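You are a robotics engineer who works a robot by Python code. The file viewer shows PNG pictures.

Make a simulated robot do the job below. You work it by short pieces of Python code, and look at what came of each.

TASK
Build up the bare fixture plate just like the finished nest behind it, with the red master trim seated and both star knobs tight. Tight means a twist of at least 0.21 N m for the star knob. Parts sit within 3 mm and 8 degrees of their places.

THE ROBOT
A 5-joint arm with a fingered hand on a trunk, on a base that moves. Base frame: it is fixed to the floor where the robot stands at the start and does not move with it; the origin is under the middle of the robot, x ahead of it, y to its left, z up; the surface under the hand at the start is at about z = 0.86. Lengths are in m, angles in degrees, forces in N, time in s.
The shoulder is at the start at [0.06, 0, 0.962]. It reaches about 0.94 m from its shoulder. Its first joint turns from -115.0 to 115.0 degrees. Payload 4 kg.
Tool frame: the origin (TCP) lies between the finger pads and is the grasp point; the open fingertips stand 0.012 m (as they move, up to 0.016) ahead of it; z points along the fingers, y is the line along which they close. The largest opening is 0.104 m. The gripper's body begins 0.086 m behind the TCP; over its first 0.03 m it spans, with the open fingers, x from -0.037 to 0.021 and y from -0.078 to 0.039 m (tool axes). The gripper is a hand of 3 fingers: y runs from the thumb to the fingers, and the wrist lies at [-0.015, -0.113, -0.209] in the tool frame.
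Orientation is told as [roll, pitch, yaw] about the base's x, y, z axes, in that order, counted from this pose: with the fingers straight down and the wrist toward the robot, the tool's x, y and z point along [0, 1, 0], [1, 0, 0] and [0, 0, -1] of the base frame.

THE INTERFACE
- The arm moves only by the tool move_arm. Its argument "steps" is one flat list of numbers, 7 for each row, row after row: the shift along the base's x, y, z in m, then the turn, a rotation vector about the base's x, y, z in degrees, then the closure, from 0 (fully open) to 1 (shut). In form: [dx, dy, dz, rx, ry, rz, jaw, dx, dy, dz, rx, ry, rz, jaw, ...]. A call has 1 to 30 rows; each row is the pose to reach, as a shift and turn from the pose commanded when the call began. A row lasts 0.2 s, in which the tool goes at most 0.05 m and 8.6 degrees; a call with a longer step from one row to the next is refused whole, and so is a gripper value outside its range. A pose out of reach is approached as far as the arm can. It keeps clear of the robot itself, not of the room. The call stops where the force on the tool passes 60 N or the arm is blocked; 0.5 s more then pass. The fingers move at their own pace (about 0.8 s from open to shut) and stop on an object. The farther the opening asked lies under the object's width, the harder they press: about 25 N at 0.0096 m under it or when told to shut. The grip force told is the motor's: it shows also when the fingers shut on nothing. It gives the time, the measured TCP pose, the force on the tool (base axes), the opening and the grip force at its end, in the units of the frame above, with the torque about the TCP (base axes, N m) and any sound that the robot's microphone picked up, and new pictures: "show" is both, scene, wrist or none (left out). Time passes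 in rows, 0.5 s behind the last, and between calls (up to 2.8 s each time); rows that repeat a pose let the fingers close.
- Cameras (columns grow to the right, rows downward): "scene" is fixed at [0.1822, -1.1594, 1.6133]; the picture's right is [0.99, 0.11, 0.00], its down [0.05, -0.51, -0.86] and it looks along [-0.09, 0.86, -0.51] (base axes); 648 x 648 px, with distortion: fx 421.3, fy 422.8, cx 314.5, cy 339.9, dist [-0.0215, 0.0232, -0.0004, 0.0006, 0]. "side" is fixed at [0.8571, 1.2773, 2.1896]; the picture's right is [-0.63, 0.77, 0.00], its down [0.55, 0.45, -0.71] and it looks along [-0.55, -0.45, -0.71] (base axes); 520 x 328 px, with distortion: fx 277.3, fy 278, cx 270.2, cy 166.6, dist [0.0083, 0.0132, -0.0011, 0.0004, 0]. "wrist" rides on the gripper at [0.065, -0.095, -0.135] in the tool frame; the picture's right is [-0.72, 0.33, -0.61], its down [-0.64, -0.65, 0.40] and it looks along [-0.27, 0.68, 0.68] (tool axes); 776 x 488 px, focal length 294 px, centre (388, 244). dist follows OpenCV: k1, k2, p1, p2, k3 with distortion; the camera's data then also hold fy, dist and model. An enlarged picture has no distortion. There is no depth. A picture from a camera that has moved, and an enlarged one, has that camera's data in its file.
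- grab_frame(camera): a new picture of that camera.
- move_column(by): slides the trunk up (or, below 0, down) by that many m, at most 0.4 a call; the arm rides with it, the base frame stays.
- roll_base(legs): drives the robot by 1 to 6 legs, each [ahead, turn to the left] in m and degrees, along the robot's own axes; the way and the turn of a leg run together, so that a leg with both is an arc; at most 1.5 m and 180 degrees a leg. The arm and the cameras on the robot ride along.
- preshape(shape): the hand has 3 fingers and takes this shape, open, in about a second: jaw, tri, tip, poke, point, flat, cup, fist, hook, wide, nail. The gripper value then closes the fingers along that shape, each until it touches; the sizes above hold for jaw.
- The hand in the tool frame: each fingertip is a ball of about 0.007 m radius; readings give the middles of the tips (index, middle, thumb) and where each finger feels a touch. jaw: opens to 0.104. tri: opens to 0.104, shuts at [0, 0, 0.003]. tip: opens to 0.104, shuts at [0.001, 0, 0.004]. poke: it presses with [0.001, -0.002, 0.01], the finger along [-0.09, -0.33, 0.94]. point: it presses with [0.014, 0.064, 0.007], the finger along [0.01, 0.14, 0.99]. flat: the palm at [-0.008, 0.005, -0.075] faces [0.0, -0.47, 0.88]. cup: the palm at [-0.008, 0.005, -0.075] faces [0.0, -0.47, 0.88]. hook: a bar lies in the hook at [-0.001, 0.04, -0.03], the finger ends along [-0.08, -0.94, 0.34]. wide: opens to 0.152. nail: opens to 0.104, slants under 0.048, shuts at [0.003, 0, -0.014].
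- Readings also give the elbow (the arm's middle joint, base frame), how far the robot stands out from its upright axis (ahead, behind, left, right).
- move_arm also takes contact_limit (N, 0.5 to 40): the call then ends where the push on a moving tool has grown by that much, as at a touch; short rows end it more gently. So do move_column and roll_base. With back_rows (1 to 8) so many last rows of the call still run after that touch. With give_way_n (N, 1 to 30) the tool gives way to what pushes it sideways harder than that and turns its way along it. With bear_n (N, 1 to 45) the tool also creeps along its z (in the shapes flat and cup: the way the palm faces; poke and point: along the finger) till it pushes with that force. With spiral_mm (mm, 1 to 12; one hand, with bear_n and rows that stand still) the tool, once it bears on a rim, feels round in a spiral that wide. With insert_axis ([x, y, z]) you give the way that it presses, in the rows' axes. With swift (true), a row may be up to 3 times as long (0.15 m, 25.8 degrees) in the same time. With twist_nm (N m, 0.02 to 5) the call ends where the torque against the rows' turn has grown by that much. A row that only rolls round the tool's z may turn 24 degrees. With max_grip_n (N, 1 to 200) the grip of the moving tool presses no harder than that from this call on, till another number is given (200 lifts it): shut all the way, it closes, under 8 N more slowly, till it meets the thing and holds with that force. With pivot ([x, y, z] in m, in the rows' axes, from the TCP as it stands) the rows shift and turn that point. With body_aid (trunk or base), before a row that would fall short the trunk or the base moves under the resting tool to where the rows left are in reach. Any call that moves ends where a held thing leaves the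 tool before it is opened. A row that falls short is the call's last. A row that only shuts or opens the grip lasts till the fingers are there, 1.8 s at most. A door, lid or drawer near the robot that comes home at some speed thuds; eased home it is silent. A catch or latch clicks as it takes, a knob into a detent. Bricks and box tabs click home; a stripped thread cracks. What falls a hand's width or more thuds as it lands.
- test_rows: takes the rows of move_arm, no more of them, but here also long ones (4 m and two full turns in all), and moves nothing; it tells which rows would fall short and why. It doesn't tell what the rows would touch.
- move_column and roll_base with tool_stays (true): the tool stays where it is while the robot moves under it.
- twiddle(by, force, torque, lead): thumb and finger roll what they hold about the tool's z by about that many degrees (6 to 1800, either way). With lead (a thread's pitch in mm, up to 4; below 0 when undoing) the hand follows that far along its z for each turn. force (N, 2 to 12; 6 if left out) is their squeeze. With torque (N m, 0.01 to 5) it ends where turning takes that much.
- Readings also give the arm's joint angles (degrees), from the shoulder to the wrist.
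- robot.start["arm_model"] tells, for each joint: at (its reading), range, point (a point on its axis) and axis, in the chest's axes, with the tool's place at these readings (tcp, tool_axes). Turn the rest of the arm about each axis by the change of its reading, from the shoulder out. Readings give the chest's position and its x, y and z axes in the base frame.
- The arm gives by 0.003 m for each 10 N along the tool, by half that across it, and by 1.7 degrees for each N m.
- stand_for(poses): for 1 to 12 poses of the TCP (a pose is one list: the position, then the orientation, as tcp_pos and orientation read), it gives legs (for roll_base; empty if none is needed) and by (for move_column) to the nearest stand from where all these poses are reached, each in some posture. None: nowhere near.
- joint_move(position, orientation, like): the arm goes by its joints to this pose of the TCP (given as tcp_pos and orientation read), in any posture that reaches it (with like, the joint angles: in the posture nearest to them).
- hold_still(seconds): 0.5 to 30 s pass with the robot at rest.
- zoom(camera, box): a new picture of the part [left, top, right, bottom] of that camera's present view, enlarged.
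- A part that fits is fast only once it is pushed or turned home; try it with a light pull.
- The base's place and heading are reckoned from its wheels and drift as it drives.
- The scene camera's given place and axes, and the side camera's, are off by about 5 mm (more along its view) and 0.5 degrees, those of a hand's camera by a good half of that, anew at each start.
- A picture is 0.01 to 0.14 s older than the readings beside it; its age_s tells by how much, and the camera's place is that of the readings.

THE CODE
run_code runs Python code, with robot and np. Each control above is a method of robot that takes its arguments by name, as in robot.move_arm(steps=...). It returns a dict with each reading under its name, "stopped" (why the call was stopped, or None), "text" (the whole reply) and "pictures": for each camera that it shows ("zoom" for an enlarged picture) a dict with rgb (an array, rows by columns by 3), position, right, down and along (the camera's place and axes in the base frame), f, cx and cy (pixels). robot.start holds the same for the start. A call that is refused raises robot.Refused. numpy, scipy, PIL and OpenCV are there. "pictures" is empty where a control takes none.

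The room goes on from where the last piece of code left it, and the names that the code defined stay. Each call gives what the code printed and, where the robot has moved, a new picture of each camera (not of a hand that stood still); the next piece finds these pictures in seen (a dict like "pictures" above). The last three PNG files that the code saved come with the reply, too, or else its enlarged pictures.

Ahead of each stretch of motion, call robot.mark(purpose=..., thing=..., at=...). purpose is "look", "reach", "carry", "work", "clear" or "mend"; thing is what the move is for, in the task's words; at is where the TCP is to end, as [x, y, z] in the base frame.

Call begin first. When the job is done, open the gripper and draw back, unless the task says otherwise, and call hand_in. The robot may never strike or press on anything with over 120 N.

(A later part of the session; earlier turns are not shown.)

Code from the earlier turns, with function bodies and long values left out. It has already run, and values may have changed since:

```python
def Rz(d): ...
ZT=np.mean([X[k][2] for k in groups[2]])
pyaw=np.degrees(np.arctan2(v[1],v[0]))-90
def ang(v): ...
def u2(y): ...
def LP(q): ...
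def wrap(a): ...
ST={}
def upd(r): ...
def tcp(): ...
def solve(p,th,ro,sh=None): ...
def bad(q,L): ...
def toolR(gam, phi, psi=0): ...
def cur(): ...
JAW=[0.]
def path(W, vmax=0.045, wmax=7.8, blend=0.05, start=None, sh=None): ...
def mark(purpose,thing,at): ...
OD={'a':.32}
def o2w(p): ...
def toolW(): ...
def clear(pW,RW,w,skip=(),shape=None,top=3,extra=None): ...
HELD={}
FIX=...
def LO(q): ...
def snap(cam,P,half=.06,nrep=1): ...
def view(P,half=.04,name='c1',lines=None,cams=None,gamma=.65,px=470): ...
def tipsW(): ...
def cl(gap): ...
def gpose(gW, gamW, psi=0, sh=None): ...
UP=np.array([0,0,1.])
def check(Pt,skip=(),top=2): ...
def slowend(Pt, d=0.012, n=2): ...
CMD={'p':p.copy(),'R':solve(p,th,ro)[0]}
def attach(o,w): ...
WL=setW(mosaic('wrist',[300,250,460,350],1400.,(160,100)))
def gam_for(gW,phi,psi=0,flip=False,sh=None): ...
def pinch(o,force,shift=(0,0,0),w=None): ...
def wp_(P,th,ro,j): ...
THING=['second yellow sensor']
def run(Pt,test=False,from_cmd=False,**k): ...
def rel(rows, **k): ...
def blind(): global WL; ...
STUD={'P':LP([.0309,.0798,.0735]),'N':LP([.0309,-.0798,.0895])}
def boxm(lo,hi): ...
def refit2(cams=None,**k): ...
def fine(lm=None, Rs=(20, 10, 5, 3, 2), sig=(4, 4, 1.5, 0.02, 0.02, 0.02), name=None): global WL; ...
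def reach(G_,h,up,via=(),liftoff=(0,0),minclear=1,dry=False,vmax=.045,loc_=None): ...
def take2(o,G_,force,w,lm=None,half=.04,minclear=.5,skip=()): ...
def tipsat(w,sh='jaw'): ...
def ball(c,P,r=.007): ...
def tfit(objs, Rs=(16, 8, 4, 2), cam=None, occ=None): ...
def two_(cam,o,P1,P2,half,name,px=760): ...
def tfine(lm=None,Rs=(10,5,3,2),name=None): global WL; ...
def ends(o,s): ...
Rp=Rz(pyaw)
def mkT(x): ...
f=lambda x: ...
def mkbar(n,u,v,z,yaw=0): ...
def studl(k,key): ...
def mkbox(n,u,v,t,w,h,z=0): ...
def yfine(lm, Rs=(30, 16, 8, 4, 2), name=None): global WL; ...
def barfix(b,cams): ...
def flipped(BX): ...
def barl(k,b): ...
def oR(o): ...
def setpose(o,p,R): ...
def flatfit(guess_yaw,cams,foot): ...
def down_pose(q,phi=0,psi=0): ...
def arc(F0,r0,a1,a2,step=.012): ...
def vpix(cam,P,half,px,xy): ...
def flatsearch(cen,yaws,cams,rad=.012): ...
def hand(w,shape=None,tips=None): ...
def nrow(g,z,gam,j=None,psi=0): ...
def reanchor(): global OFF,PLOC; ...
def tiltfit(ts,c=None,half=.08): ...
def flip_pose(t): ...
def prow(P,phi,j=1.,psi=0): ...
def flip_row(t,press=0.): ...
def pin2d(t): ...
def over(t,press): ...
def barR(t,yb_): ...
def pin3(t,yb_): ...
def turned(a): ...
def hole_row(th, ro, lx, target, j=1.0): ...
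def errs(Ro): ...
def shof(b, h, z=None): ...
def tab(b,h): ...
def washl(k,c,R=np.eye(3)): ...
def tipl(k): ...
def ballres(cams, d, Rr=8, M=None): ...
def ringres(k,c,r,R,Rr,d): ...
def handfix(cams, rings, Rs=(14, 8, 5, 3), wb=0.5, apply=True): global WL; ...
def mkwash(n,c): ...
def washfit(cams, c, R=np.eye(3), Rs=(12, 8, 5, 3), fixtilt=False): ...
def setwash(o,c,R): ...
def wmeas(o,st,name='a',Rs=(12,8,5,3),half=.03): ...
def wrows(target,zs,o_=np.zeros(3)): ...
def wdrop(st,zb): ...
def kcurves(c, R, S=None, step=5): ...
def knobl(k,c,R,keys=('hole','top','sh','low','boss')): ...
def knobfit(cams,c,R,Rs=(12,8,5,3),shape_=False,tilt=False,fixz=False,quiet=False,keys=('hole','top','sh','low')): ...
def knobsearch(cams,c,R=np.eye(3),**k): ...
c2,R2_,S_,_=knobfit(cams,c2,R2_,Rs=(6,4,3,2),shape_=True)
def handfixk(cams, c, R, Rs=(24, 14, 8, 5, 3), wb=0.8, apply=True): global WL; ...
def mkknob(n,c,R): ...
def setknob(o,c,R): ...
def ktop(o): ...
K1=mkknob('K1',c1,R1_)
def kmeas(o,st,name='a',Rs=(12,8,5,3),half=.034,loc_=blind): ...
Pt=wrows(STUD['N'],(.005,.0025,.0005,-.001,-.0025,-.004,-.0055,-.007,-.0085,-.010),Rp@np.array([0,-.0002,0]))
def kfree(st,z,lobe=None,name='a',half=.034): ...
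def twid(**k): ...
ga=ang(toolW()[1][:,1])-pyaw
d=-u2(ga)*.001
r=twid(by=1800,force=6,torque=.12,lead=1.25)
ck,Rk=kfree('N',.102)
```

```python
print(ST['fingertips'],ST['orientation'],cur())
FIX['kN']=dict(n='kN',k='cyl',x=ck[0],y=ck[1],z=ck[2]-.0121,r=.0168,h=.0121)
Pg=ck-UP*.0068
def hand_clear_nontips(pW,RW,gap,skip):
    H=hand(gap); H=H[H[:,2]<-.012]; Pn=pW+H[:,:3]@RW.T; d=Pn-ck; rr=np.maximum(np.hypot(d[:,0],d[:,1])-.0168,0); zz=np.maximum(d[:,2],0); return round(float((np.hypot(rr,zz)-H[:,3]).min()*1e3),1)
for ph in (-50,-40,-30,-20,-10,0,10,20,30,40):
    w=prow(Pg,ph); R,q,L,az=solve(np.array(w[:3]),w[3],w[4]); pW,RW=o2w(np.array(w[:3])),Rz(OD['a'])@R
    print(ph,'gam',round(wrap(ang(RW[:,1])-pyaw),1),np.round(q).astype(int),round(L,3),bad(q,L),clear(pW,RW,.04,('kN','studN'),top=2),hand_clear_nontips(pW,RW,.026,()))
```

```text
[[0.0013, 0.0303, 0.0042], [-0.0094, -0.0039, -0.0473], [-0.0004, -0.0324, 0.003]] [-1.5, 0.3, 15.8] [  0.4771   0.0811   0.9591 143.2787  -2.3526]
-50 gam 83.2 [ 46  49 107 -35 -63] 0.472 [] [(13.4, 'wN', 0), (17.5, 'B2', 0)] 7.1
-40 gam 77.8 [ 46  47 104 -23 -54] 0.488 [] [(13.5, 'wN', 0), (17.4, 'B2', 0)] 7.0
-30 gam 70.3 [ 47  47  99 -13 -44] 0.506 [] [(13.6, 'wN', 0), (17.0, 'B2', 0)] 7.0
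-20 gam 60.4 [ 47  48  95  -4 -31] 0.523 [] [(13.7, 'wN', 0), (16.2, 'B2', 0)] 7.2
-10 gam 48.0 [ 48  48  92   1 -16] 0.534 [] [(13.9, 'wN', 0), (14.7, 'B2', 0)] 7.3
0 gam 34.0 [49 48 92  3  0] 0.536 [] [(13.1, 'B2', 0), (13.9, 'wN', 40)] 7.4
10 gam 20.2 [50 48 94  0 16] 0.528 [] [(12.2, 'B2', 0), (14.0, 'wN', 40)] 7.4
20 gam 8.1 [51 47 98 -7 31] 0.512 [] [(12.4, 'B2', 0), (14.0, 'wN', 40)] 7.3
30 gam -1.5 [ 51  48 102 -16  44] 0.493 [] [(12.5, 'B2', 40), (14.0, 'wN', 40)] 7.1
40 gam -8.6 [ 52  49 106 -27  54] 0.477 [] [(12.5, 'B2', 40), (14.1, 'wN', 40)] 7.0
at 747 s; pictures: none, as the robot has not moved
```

```python
def phinow():
    R=toolW()[1]; return float(np.degrees(np.arcsin(np.clip(R[2,0],-1,1))))*SG
SG=1; SG=np.sign(toolR(0,10,0)[2,0]); print(phinow())
def leanrows(Pg,p0,p1,j,step=4.6,ease=True):
    n=max(int(np.ceil(abs(p1-p0)/step)),1); s=np.linspace(0,1,n+1)[1:]
    if ease: s=np.r_[s[:-1],(1-.3/n),1]
    return np.array([prow(Pg,p0+(p1-p0)*a,j) for a in s])
Pt=leanrows(Pg,phinow(),-25,cl(.042)); print(np.round(Pt,4)); mark('work',THING[0],Pt[-1,:3]); r=run(Pt); ck,Rk=kfree('N',.0995); print(phinow())
```

```text
-1.499979433672376
[[  0.4805   0.0805   0.9585 142.6666  -8.9557   0.5971]
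 [  0.4803   0.0808   0.9585 142.0095 -15.2773   0.5971]
 [  0.4801   0.081    0.9584 141.0254 -21.3717   0.5971]
 [  0.4798   0.0811   0.9583 139.7387 -27.1751   0.5971]
 [  0.4796   0.0813   0.9583 138.1781 -32.6482   0.5971]
 [  0.4794   0.0813   0.9582 136.9389 -36.2728   0.5971]
 [  0.4794   0.0814   0.9581 136.3738 -37.7738   0.5971]]
t 749.2 F [0.9, -0.2, 0.2] w 0.0429 g 0.2 j [47, 47, 98, -8, -38] 
knob [ 0.0309 -0.0786  0.0987] lobe 49.8 lean [ 0.2 -0.2] med 0.51 243 400 
hand shift [-0.2  2.1  0.3] med 0.27 191
tips [[28.7, 0.6, -6.0], [-28.0, 0.2, -5.8]] tcp [ 1.  2. -3.] tool lean [ 0.  24.3]
-25.050018032760974
at 749 s; pictures: scene, wrist, side, a.png
```

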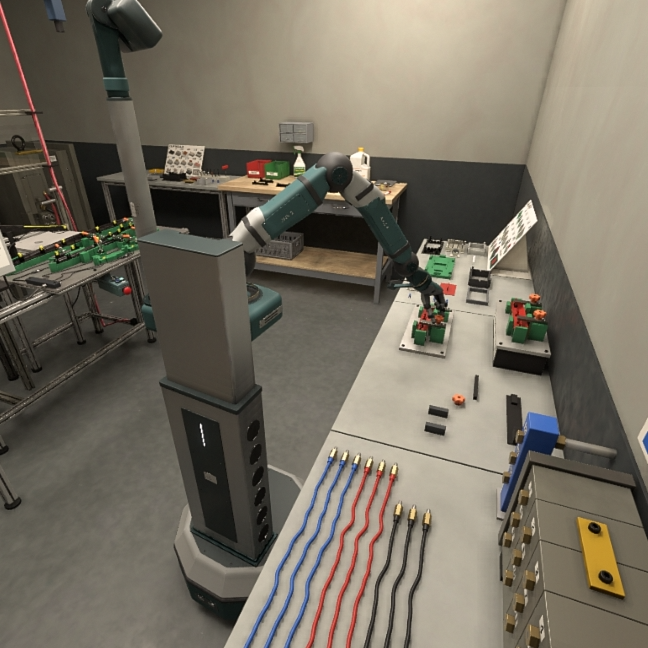

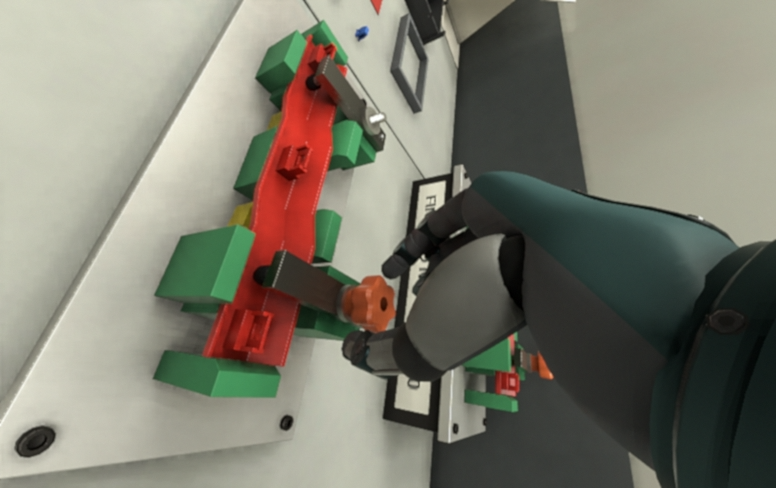

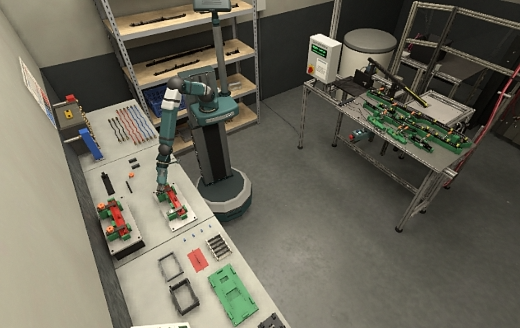

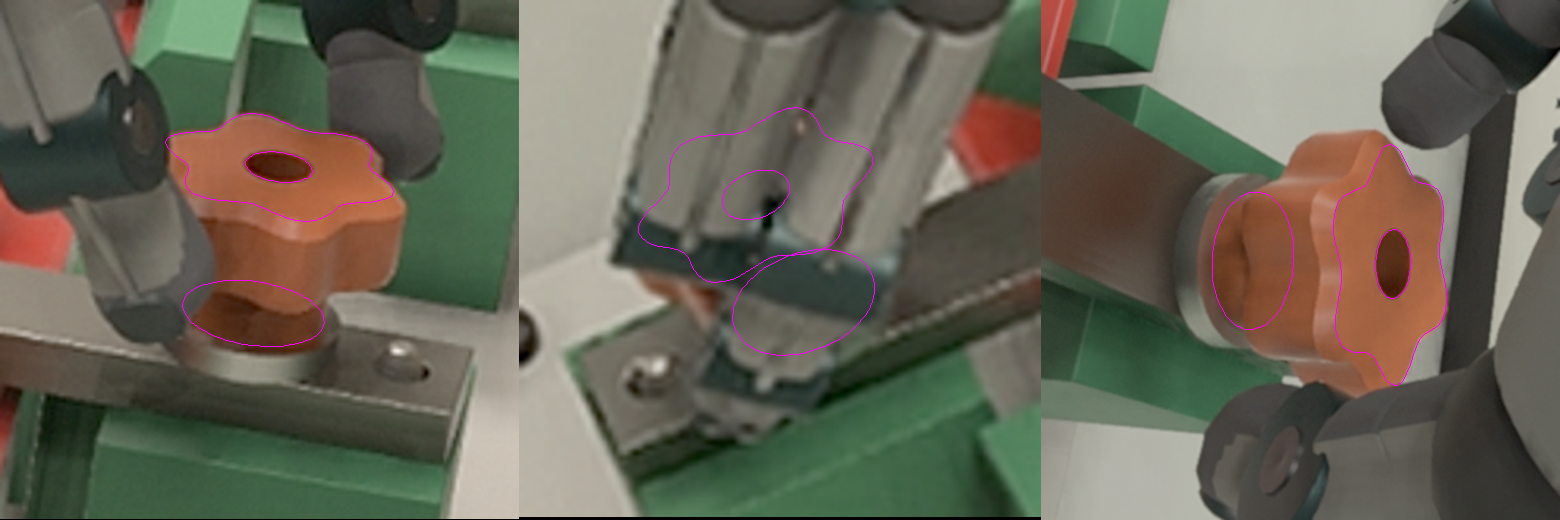

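```python
cN=LP([.0311,-.0802,.0995])
def kang(c,R0,name='a',half=.034,fix=True):
    # lobe angle of a knob on its stud from the scene camera, then the hand's place from the hand camera
    blind(); cams=[snap('scene',c-UP*.012,.042),snap('side',c-UP*.012,.042),WL]
    best=None
    for a in (0,-15,-30,15):
        q=knobfit(cams[:1],c,Rz(a)@R0,Rs=(12,8,5,3),fixz=True,quiet=True)
        if best is None or q[3]>best[3]: best=q
    R=best[1]; print('lobe',round((ang(R[:,0])-pyaw)%60,1),'score',best[3],'off',((best[0]-c)@Rp*1e3).round(1))
    if fix: handfixk(cams[:1],c,R,Rs=(14,8,5,3),wb=.5)
    pW,RW=toolW(); ga=ang(RW[:,1]); print('gam',round(wrap(ga-pyaw),1),'phi',round(phinow(),1),'tips',((tipsW()[[0,2]]-c)@Rz(ga)*1e3).round(1).tolist())
    if name: view(c-UP*.014,half,name,lambda k:knobl(k,c,R,('hole','top','boss')),cams=cams,px=480)
    return R
def tq(r=None):
    r=r or ST; ga=ang(tcp()[1][:,1]); print('   T(along pinch, across, z)',(np.array(r['ft_torque'])@Rz(ga)).round(3),'F',(np.array(r['wrist_force'])@Rz(ga)).round(1),'grip',r['grasp_force'],'w',r['gripper_width'],r.get('heard'))
RN=kang(cN,Rz(pyaw+49.5),name=None); Pg=cN-UP*.007; tq()
Pt=np.array([prow(Pg,-25,cl(.034))]+[prow(Pg,-25,1)]*3); r=run(Pt,max_grip_n=200); tq(r); print(r['fingertips'],r['touch'])
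Pt=leanrows(Pg,-25,-8,1,step=1.7,ease=False); r=run(Pt,twist_nm=.22); tq(r); print(r['fingertips'],r['touch']); RN=kang(cN,RN)
```

```text
lobe 48.8 score 185 off [-0.1  0.1  0. ]
hand shift [-0.  -1.7  0.9] med 0.23 166
gam 65.7 phi -25.1 tips [[28.6, 0.8, -5.9], [-28.1, 0.3, -5.7]]
   T(along pinch, across, z) [ 0.007 -0.007 -0.03 ] F [ 0.5 -0.8  0.2] grip 0.2 w 0.0429 None
t 751.7 F [0.4, -2.8, 1.3] w 0.0237 g 25.0 j [47, 47, 98, -9, -38] 
    err [ 1.2 -1.5 -0.8] [ 0.  -0.1 -0.1]
   T(along pinch, across, z) [-0.    -0.042 -0.05 ] F [-1.7 -2.3  1.3] grip 25.0 w 0.0237 None
[[0.0018, 0.0187, 0.0037], [-0.0087, -0.0032, -0.0573], [0.0009, -0.0196, 0.0028]] [[0.0018, 0.0149, 0.0025], None, [-0.0001, -0.0146, 0.0026]]
t 754.1 F [4.3, -10.8, -1.3] w 0.023 g 25.0 j [48, 48, 93, 1, -13] 
    err [-0.7 -1.3 -1.9] [ 0.2 -0.1  0. ]
   T(along pinch, across, z) [-0.064 -0.114  0.11 ] F [ -0.7 -11.6  -1.3] grip 25.0 w 0.023 None
[[0.0045, 0.0167, 0.0035], [-0.0088, -0.0031, -0.0586], [-0.0037, -0.0198, 0.0031]] [[0.0052, 0.013, 0.0039], None, [-0.0022, -0.0151, 0.0022]]
lobe 50.2 score 183 off [-0.1 -0.1  0. ]
hand shift [0.6 1.7 0.9] med 0.42 151
gam 45.4 phi -7.9 tips [[17.6, 5.1, -8.9], [-18.9, -3.0, -7.5]]
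at 754 s; pictures: scene, wrist, side, a.png
```

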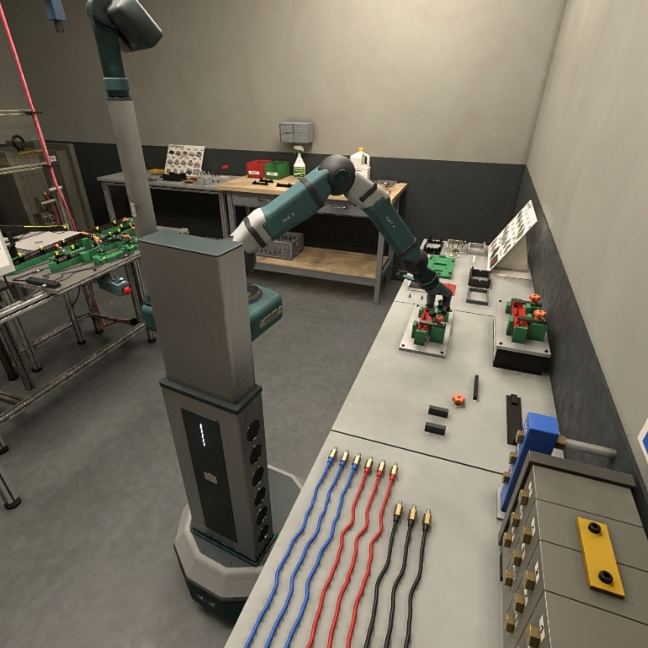

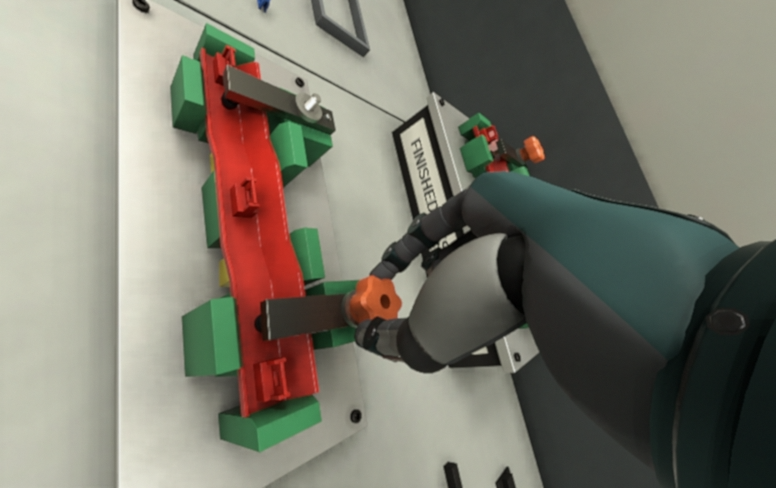

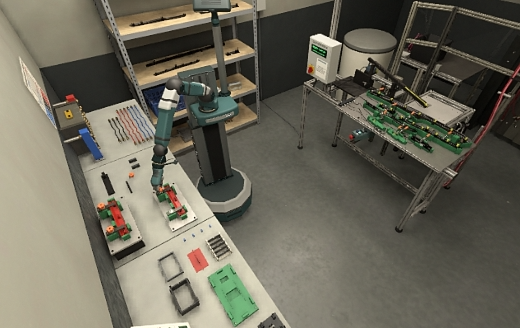

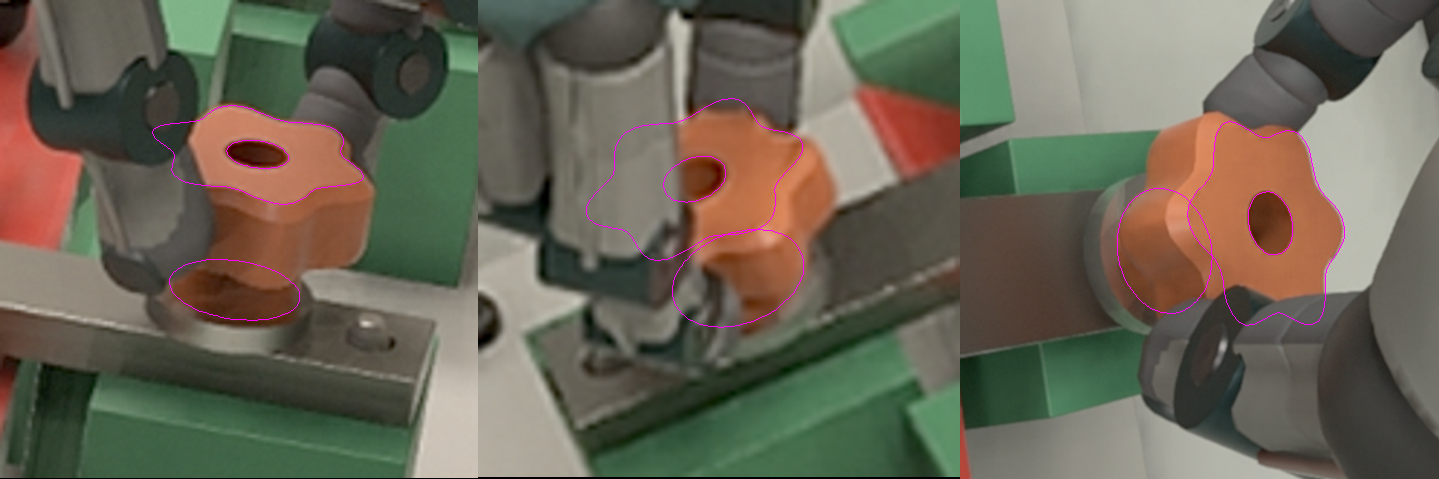

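```python
Pt=leanrows(Pg,phinow(),3,1,step=1.6,ease=False); r=run(Pt,twist_nm=.2); tq(r); print(r['fingertips'],r['touch']); RN=kang(cN,RN)
```

```text
t 756.4 F [3.8, -5.8, -2.9] w 0.022 g 25.0 j [50, 48, 93, 2, 5] 
    err [-2.6  3.4  0.3] [-0.2  0.3  0.4]
   T(along pinch, across, z) [-0.068 -0.039  0.27 ] F [ 2.8 -6.4 -2.9] grip 25.0 w 0.022 None
[[0.0013, 0.0179, 0.0046], [-0.0088, -0.0031, -0.0586], [0.0009, -0.0188, 0.0034]] [[0.0007, 0.0153, 0.0042], None, [0.0012, -0.014, 0.0042]]
lobe 31.5 score 186 off [-0.1 -0.2  0. ]
hand shift [ 1.3 -2.2 -1.5] med 0.37 153
gam 30.1 phi 2.8 tips [[18.0, 3.3, -9.6], [-18.7, 2.9, -8.2]]
at 756 s; pictures: scene, wrist, side, a.png
```

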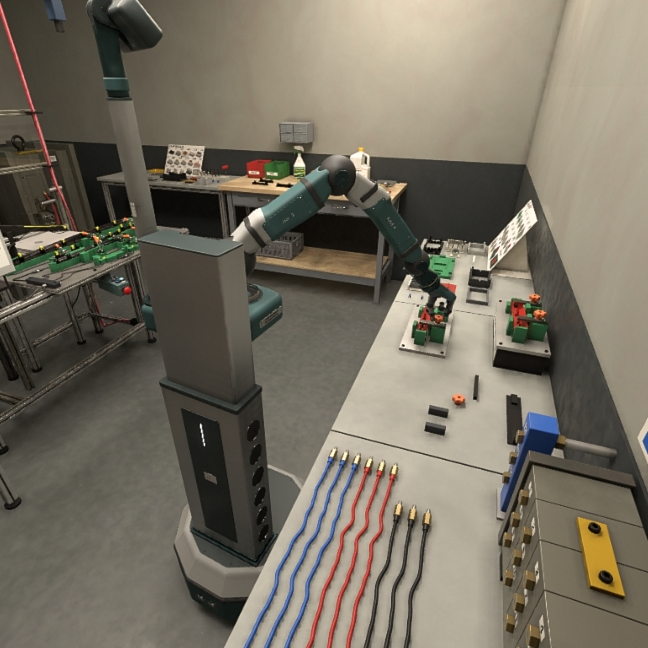

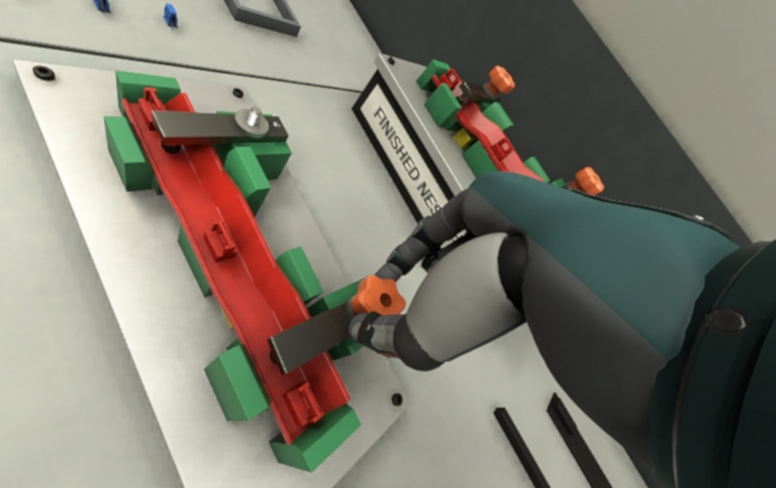

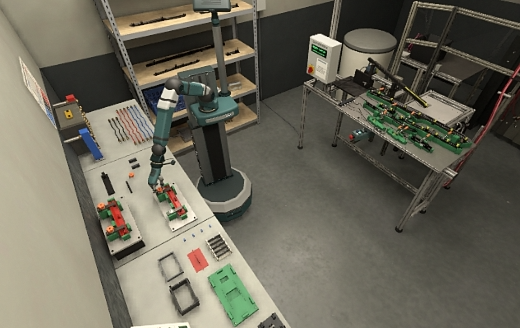

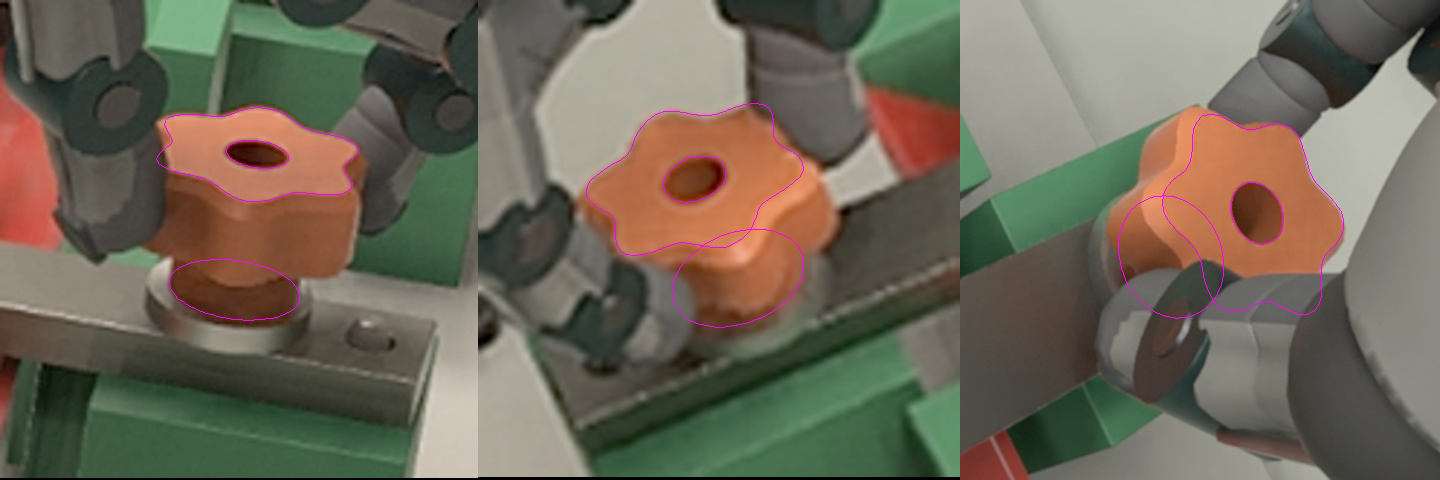

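```python
c0=cur(); A=np.array(prow(Pg,phinow(),1)); Pt=np.array([np.r_[c0,0]+np.array(prow(Pg,phinow()+a,1))-A*[1,1,1,1,1,0] for a in (1.1,2.2,3.3,4.4,4.4,4.4)])
Pt[:,:3]+=np.linspace(.3,1,6).clip(0,.8)[:,None]*(Rz(ang(tcp()[1][:,1]))@np.array([0,-.0006,0])); print(np.round(Pt-np.r_[c0,0],4))
r=run(Pt,twist_nm=.1); tq(r); print(r['fingertips'],r['touch'],r.get('mean force')); RN=kang(cN,RN)
```

```text
[[ 0.     -0.0003  0.     -0.0851  1.817   1.    ]
 [ 0.0001 -0.0004  0.     -0.1977  3.6257  1.    ]
 [ 0.0001 -0.0006  0.     -0.3378  5.424   1.    ]
 [ 0.0001 -0.0007  0.     -0.5049  7.2097  1.    ]
 [ 0.0001 -0.0008  0.     -0.5049  7.2097  1.    ]
 [ 0.0001 -0.0008  0.     -0.5049  7.2097  1.    ]]
t 757.7 F [1.8, -3.4, -3.5] w 0.0214 g 25.0 j [50, 48, 94, 0, 12] 
    err [-0.7  1.   0.1] [-0.1 -0.3  0.2]
   T(along pinch, across, z) [-0.055 -0.067  0.3  ] F [ 1.6 -3.5 -3.5] grip 25.0 w 0.0214 None
[[-0.001, 0.0194, 0.0039], [-0.0088, -0.0031, -0.0586], [0.0009, -0.0188, 0.0034]] [[0.0004, 0.0153, 0.0039], None, [0.002, -0.014, 0.0033]] None
lobe 26.2 score 195 off [-0.1 -0.3  0. ]
hand shift [-0.3  0.3  0.3] med 0.38 158
gam 24.2 phi 7.2 tips [[19.1, 2.1, -8.6], [-19.1, 3.9, -7.8]]
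at 758 s; pictures: scene, wrist, side, a.png
```

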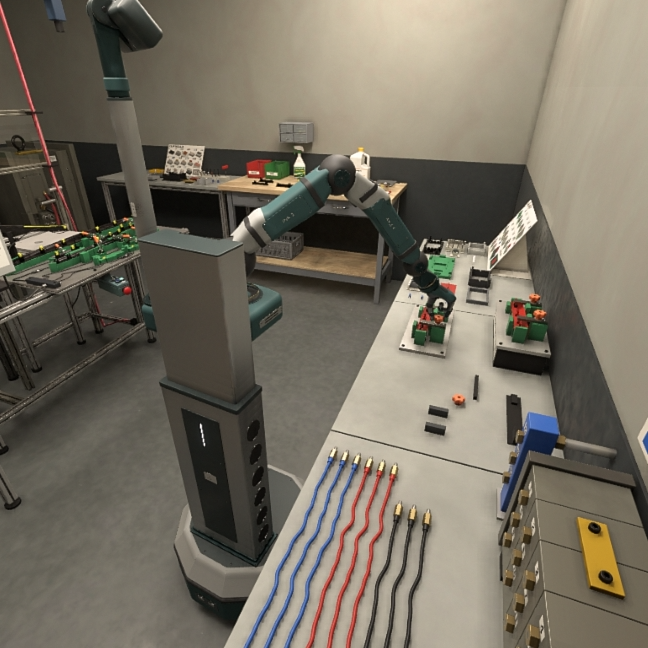

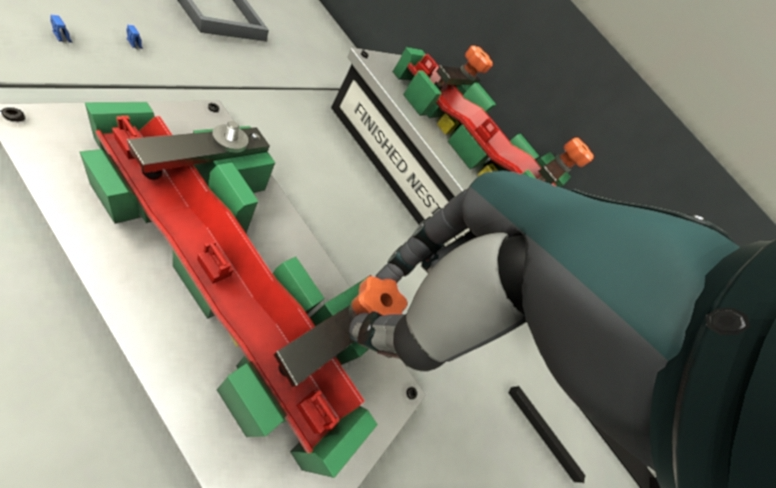

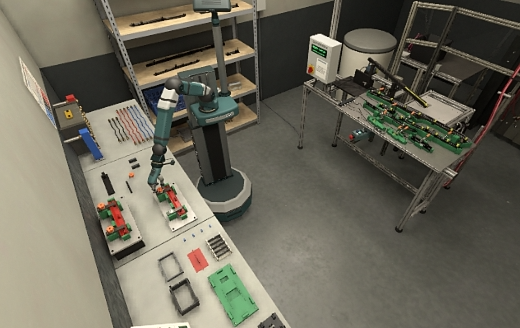

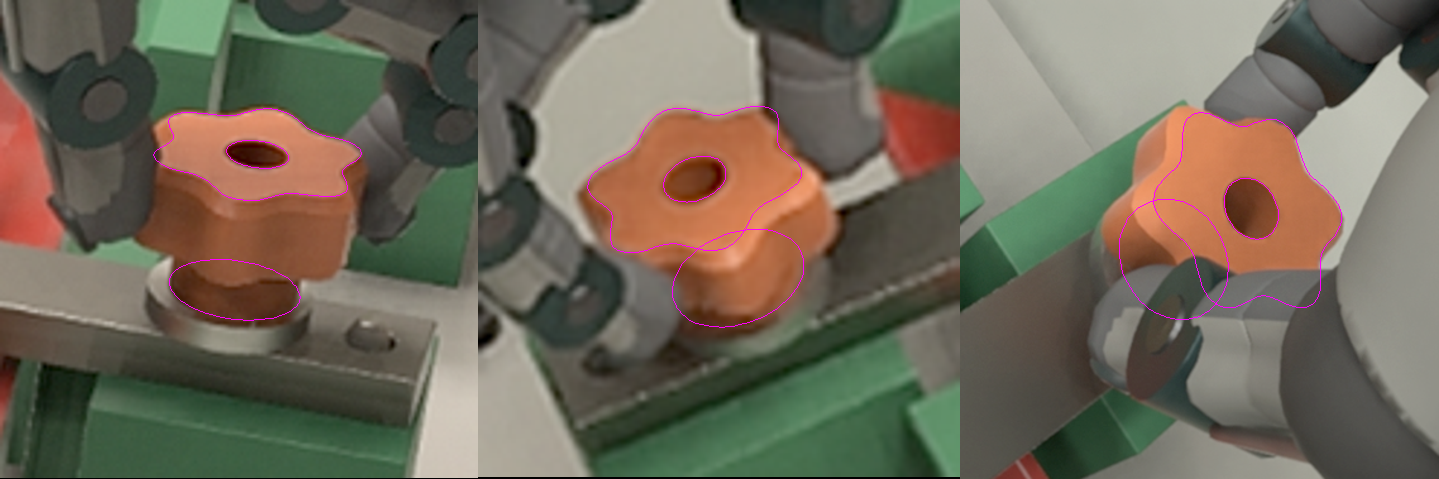

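```python
mark('clear',THING[0],tcp()[0]+UP*.04); r=rel([(0,0,0,cl(.046))]*2); tq(r); RN=kang(cN,RN)
cams=[snap('scene',c2-UP*.01,.03),snap('side',c2-UP*.01,.03)]; c2,R2_,_,_=knobfit(cams,c2,R2_,Rs=(6,4,3))
FIX['kN'].update(z=cN[2]-.0217,h=.0217)
g=c2-UP*.007; GK=dict(g=g,gam=gam_for(g,0),psi=0,gap=.044); reach(GK,.022,.04,dry=True)
```

```text
t 760.2 F [-0.6, 0.7, -0.3] w 0.0471 g 0.1 j [50, 48, 94, 0, 12] 
   T(along pinch, across, z) [-0.05   0.003  0.02 ] F [-0.6  0.7 -0.3] grip 0.1 w 0.0471 None
lobe 26.9 score 199 off [-0.1  0.1  0. ]
hand shift [-0.3 -0.1  1.2] med 0.31 166
gam 23.9 phi 7.3 tips [[29.5, 1.6, -8.5], [-33.1, 2.1, -7.0]]
knob [ 0.1316 -0.3876  0.0217] lobe 6.5 lean [ 0. -0.] med 0.17 390 419 
lean -0.0
clear: kN/4 kN/15 kN/30 kN/58 G7/83 table/102 table/97 rail/87 K2/70 K2/51 K2/22 K2/15 K2/11
at 760 s; pictures: scene, wrist, side, a.png
```

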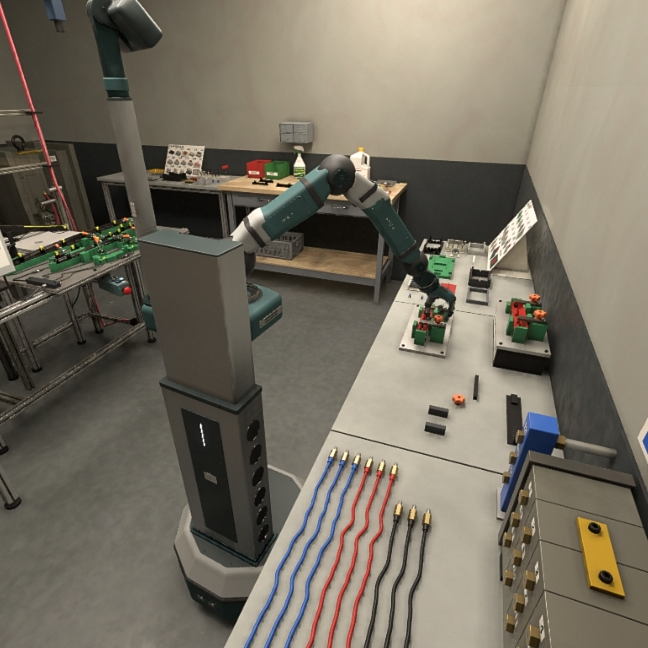

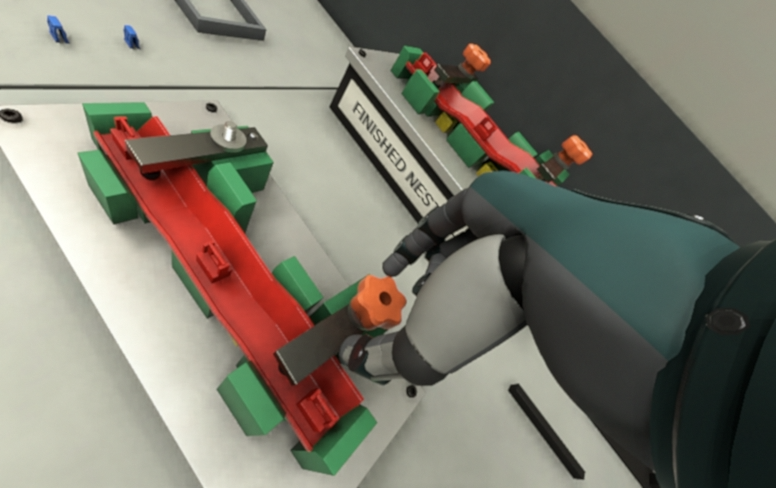

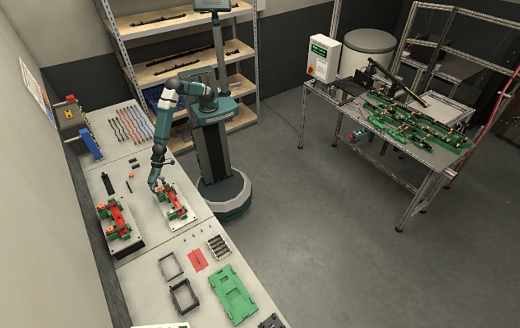

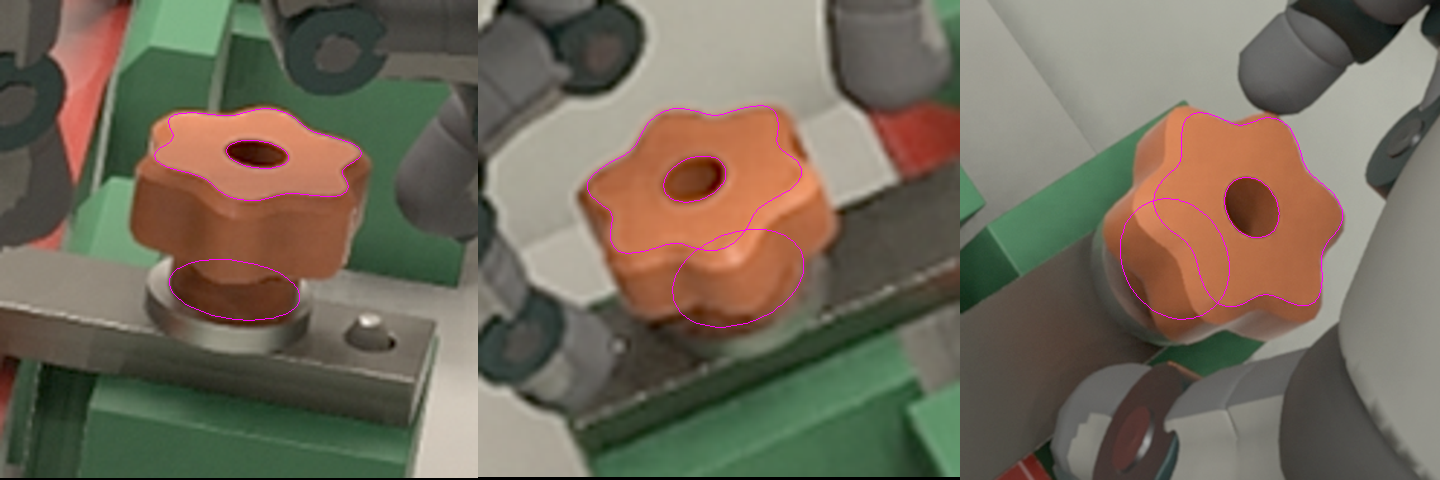

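```python
reach(GK,.022,.04,loc_=blind)
cams=[snap('scene',c2,.05),snap('side',c2,.05),WL]; handfixk(cams,c2,R2_,wb=1.2)
print(((tipsW()[[0,2]]-g)@Rz(GK['gam'])*1e3).round(1)); view(c2,.042,'a',lambda k:knobl(k,c2,R2_,('hole','top','low'))+tipl(k),cams=cams,px=500)
```

```text
lean -0.0
clear: kN/4 kN/15 kN/30 kN/58 G7/83 table/102 table/97 rail/87 K2/70 K2/51 K2/22 K2/15 K2/11
t 763.2 F [0.4, 0.2, -0.1] w 0.045 g 0.2 j [79, 53, 94, -4, 0] 
hand shift [0.  0.7 1.9] med 0.49 198
[[ 30.5   1.1  23.3]
 [-28.7   1.2  24.4]]
at 763 s; pictures: scene, wrist, side, a.png
```

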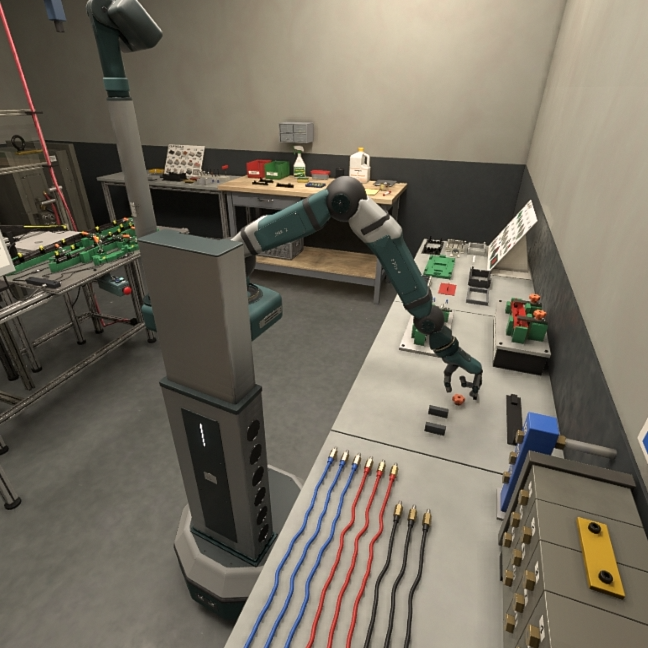

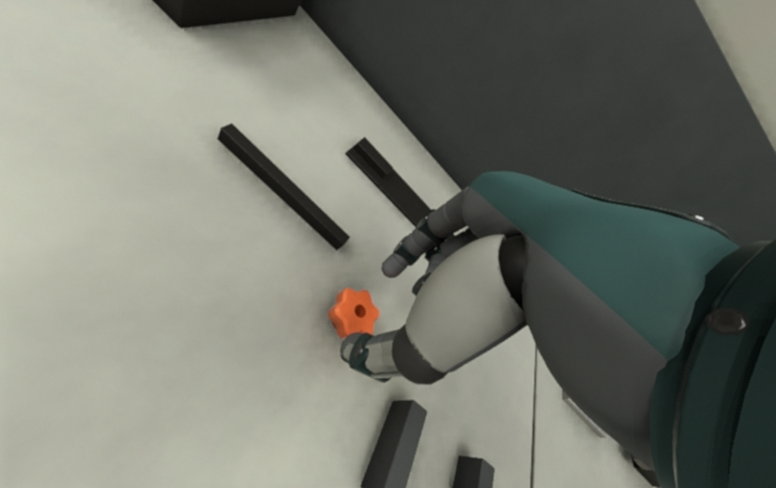

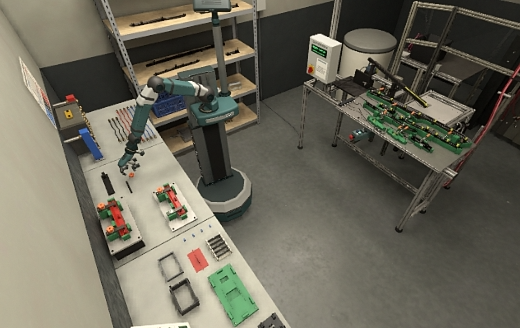

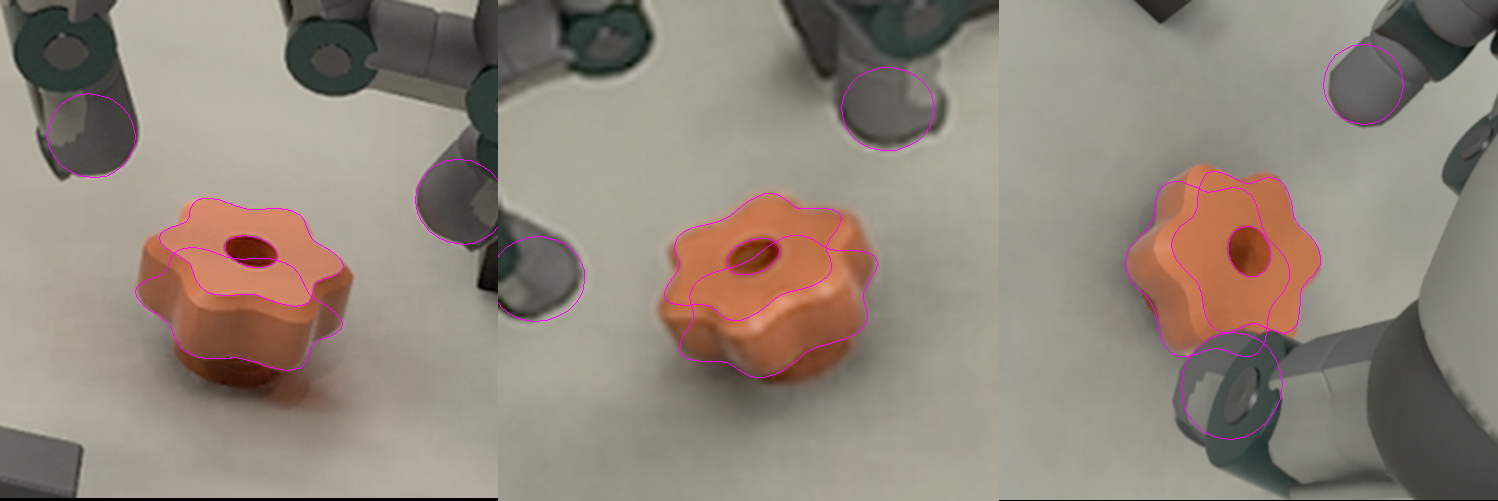

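```python
ga=gam_for(g,0); p,th,ro,ph=gpose(g+u2(ga)*.0003,ga); c0=cur(); j=JAW[0]; print((p-c0[:3])*1e3,ph)
Pt=np.array([wp_(p+UP*z,th,ro,j) for z in (.016,.008,.003,0)]); check(Pt)
r=run(Pt,contact_limit=3); blind(); cams=[snap('scene',c2,.05),snap('side',c2,.05),WL]; handfixk(cams,c2,R2_,Rs=(14,8,5,3),wb=.8)
pW,RW=toolW(); e=(pW+RW@np.array([.0003,-.0007,.0036])-g)@Rz(ga); print(ST['fingertips'],(e*1e3).round(1)); print(((tipsW()[[0,2]]-g)@Rz(ga)*1e3).round(1)); view(g,.042,'a',lambda k:knobl(k,c2,R2_,('hole','top','low'))+tipl(k),cams=cams,px=500)
```

```text
[ -0.2132  -0.6462 -24.0771] -3.042659069519074e-07
clear: K2/7 K2/4 K2/4 K2/4
t 764.8 F [-0.6, 0.9, -0.4] w 0.0446 g 0.1 j [79, 57, 92, -6, 0] 
hand shift [ 0.6 -0.9  0.6] med 0.48 200
[[0.0002, 0.0295, 0.0039], [-0.0084, -0.0038, -0.0469], [0.0001, -0.0297, 0.0029]] [ 1.1 -0.5  0.8]
[[ 31.3  -0.7   0.5]
 [-27.9  -0.6   1.6]]
at 765 s; pictures: scene, wrist, side, a.png
```

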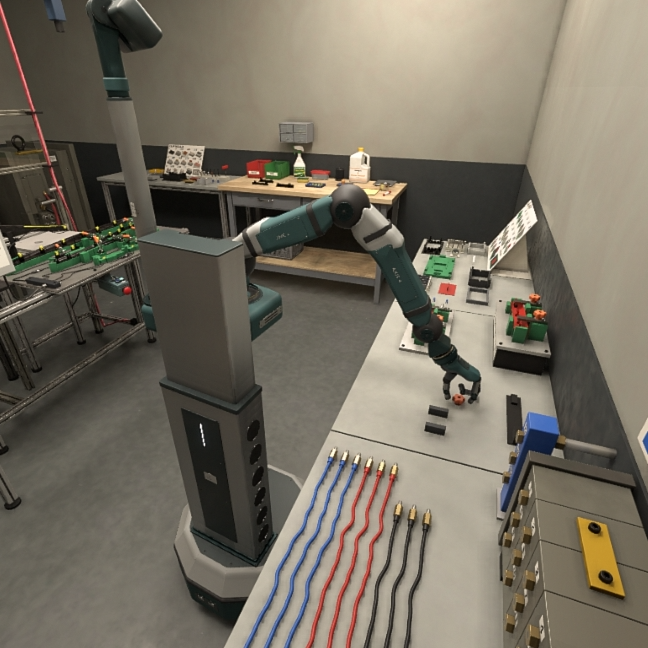

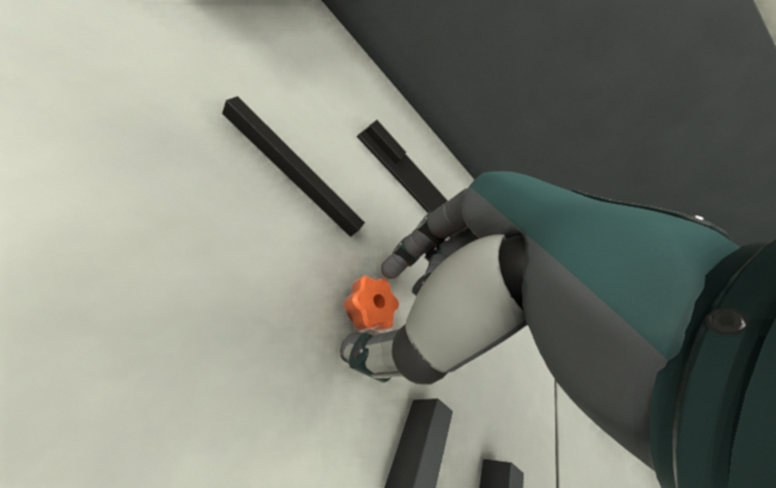

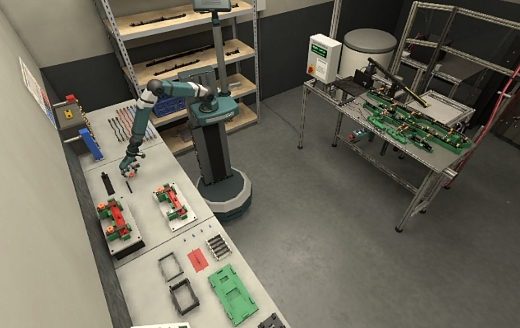

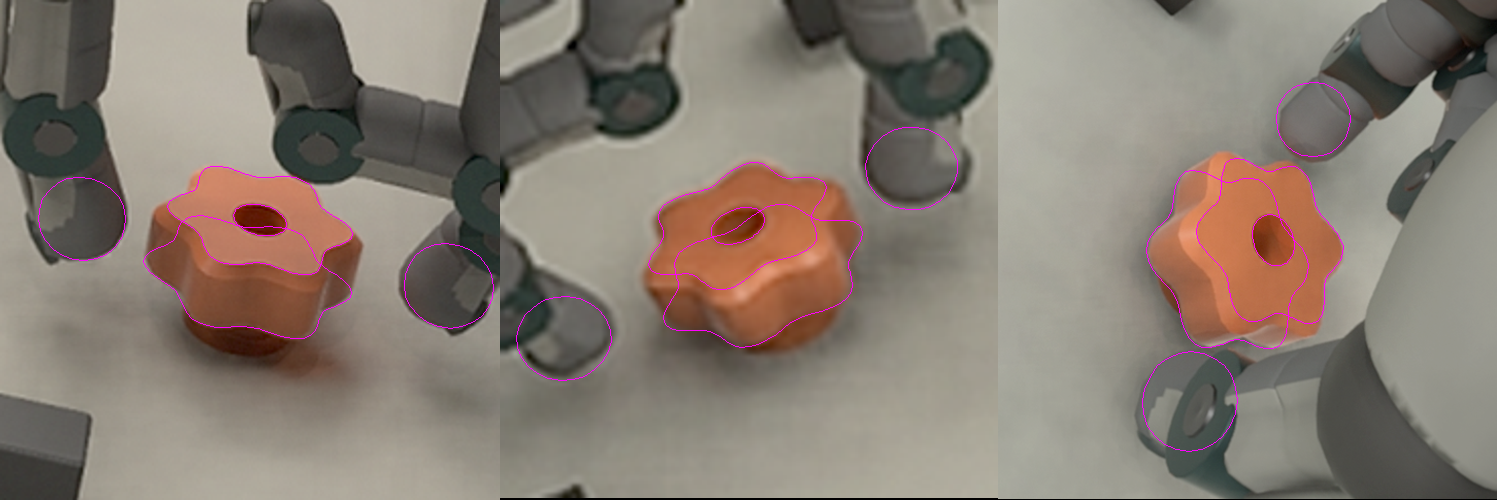

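```python
FIX.pop('K2'); K2=mkknob('K2',c2,R2_); sh=Rz(ga-OD['a'])@np.array([-.001,.0006,-.0007])
r=pinch(K2,5,sh,w=.034); blind(); cams=[snap('scene',c2,.05),snap('side',c2,.05),WL]
ck,Rk,_,_=knobfit(cams[:2],c2,R2_,Rs=(12,8,5,3),tilt=True); handfixk(cams,ck,Rk,Rs=(10,6,4,3),wb=.5); setknob(K2,ck,Rk); attach(K2,ST['gripper_width'])
print(((tipsW()[[0,2]]-(ck-UP*.007))@Rz(ga)*1e3).round(1),HELD['p']); view(g,.036,'a',lambda k:knobl(k,ck,Rk,('hole','top','low')),cams=cams,px=480)
c0=cur(); w1,Ro=hole_row(c0[3],c0[4],np.zeros(3),STUD['P']+UP*.007); p=np.array(w1[:3]); print(errs(Ro))
s0=np.r_[c0[:3]+UP*.005,c0[3:],1]
Pt=np.r_[[s0],slowend(path([wp_(c0[:3]+UP*.06,*c0[3:],1),wp_(LO([.075,-.16,.145]),*c0[3:],1),wp_(LO([.055,-.03,.145]),*c0[3:],1),wp_(p+UP*.025,*c0[3:],1),w1],vmax=.045,blend=.04,start=s0))]; m,b=check(Pt); print(len(Pt),m,b)
```

```text
t 766.6 F [0.5, -0.7, 0.3] w 0.0227 g 5.1 j [79, 57, 92, -6, 0] 
    tips [[-0.0001, 0.0177, 0.0034], [-0.0091, -0.0031, -0.0522], [0.0004, -0.0222, 0.0037]]
knob [ 0.1298 -0.3878  0.0216] lobe 6.1 lean [ 0.1 -0.3] med 0.18 370 425 
hand shift [-0.1  0.3 -1.3] med 0.4 183
[[ 20.3   0.2  -0.6]
 [-19.6   0.8  -0.8]] [-0.0003 -0.0026  0.0175]
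[-0.0844  0.2893 45.7907]
clear: table/5 table/29 rail/64 table/78 table/90 table/103 G7/104 kN/68 kN/35 kN/28 kN/34 G1/57 studP/37 studP/24 studP/17 studP/15
16 4.9 False
at 767 s; pictures: scene, wrist, side, a.png
```

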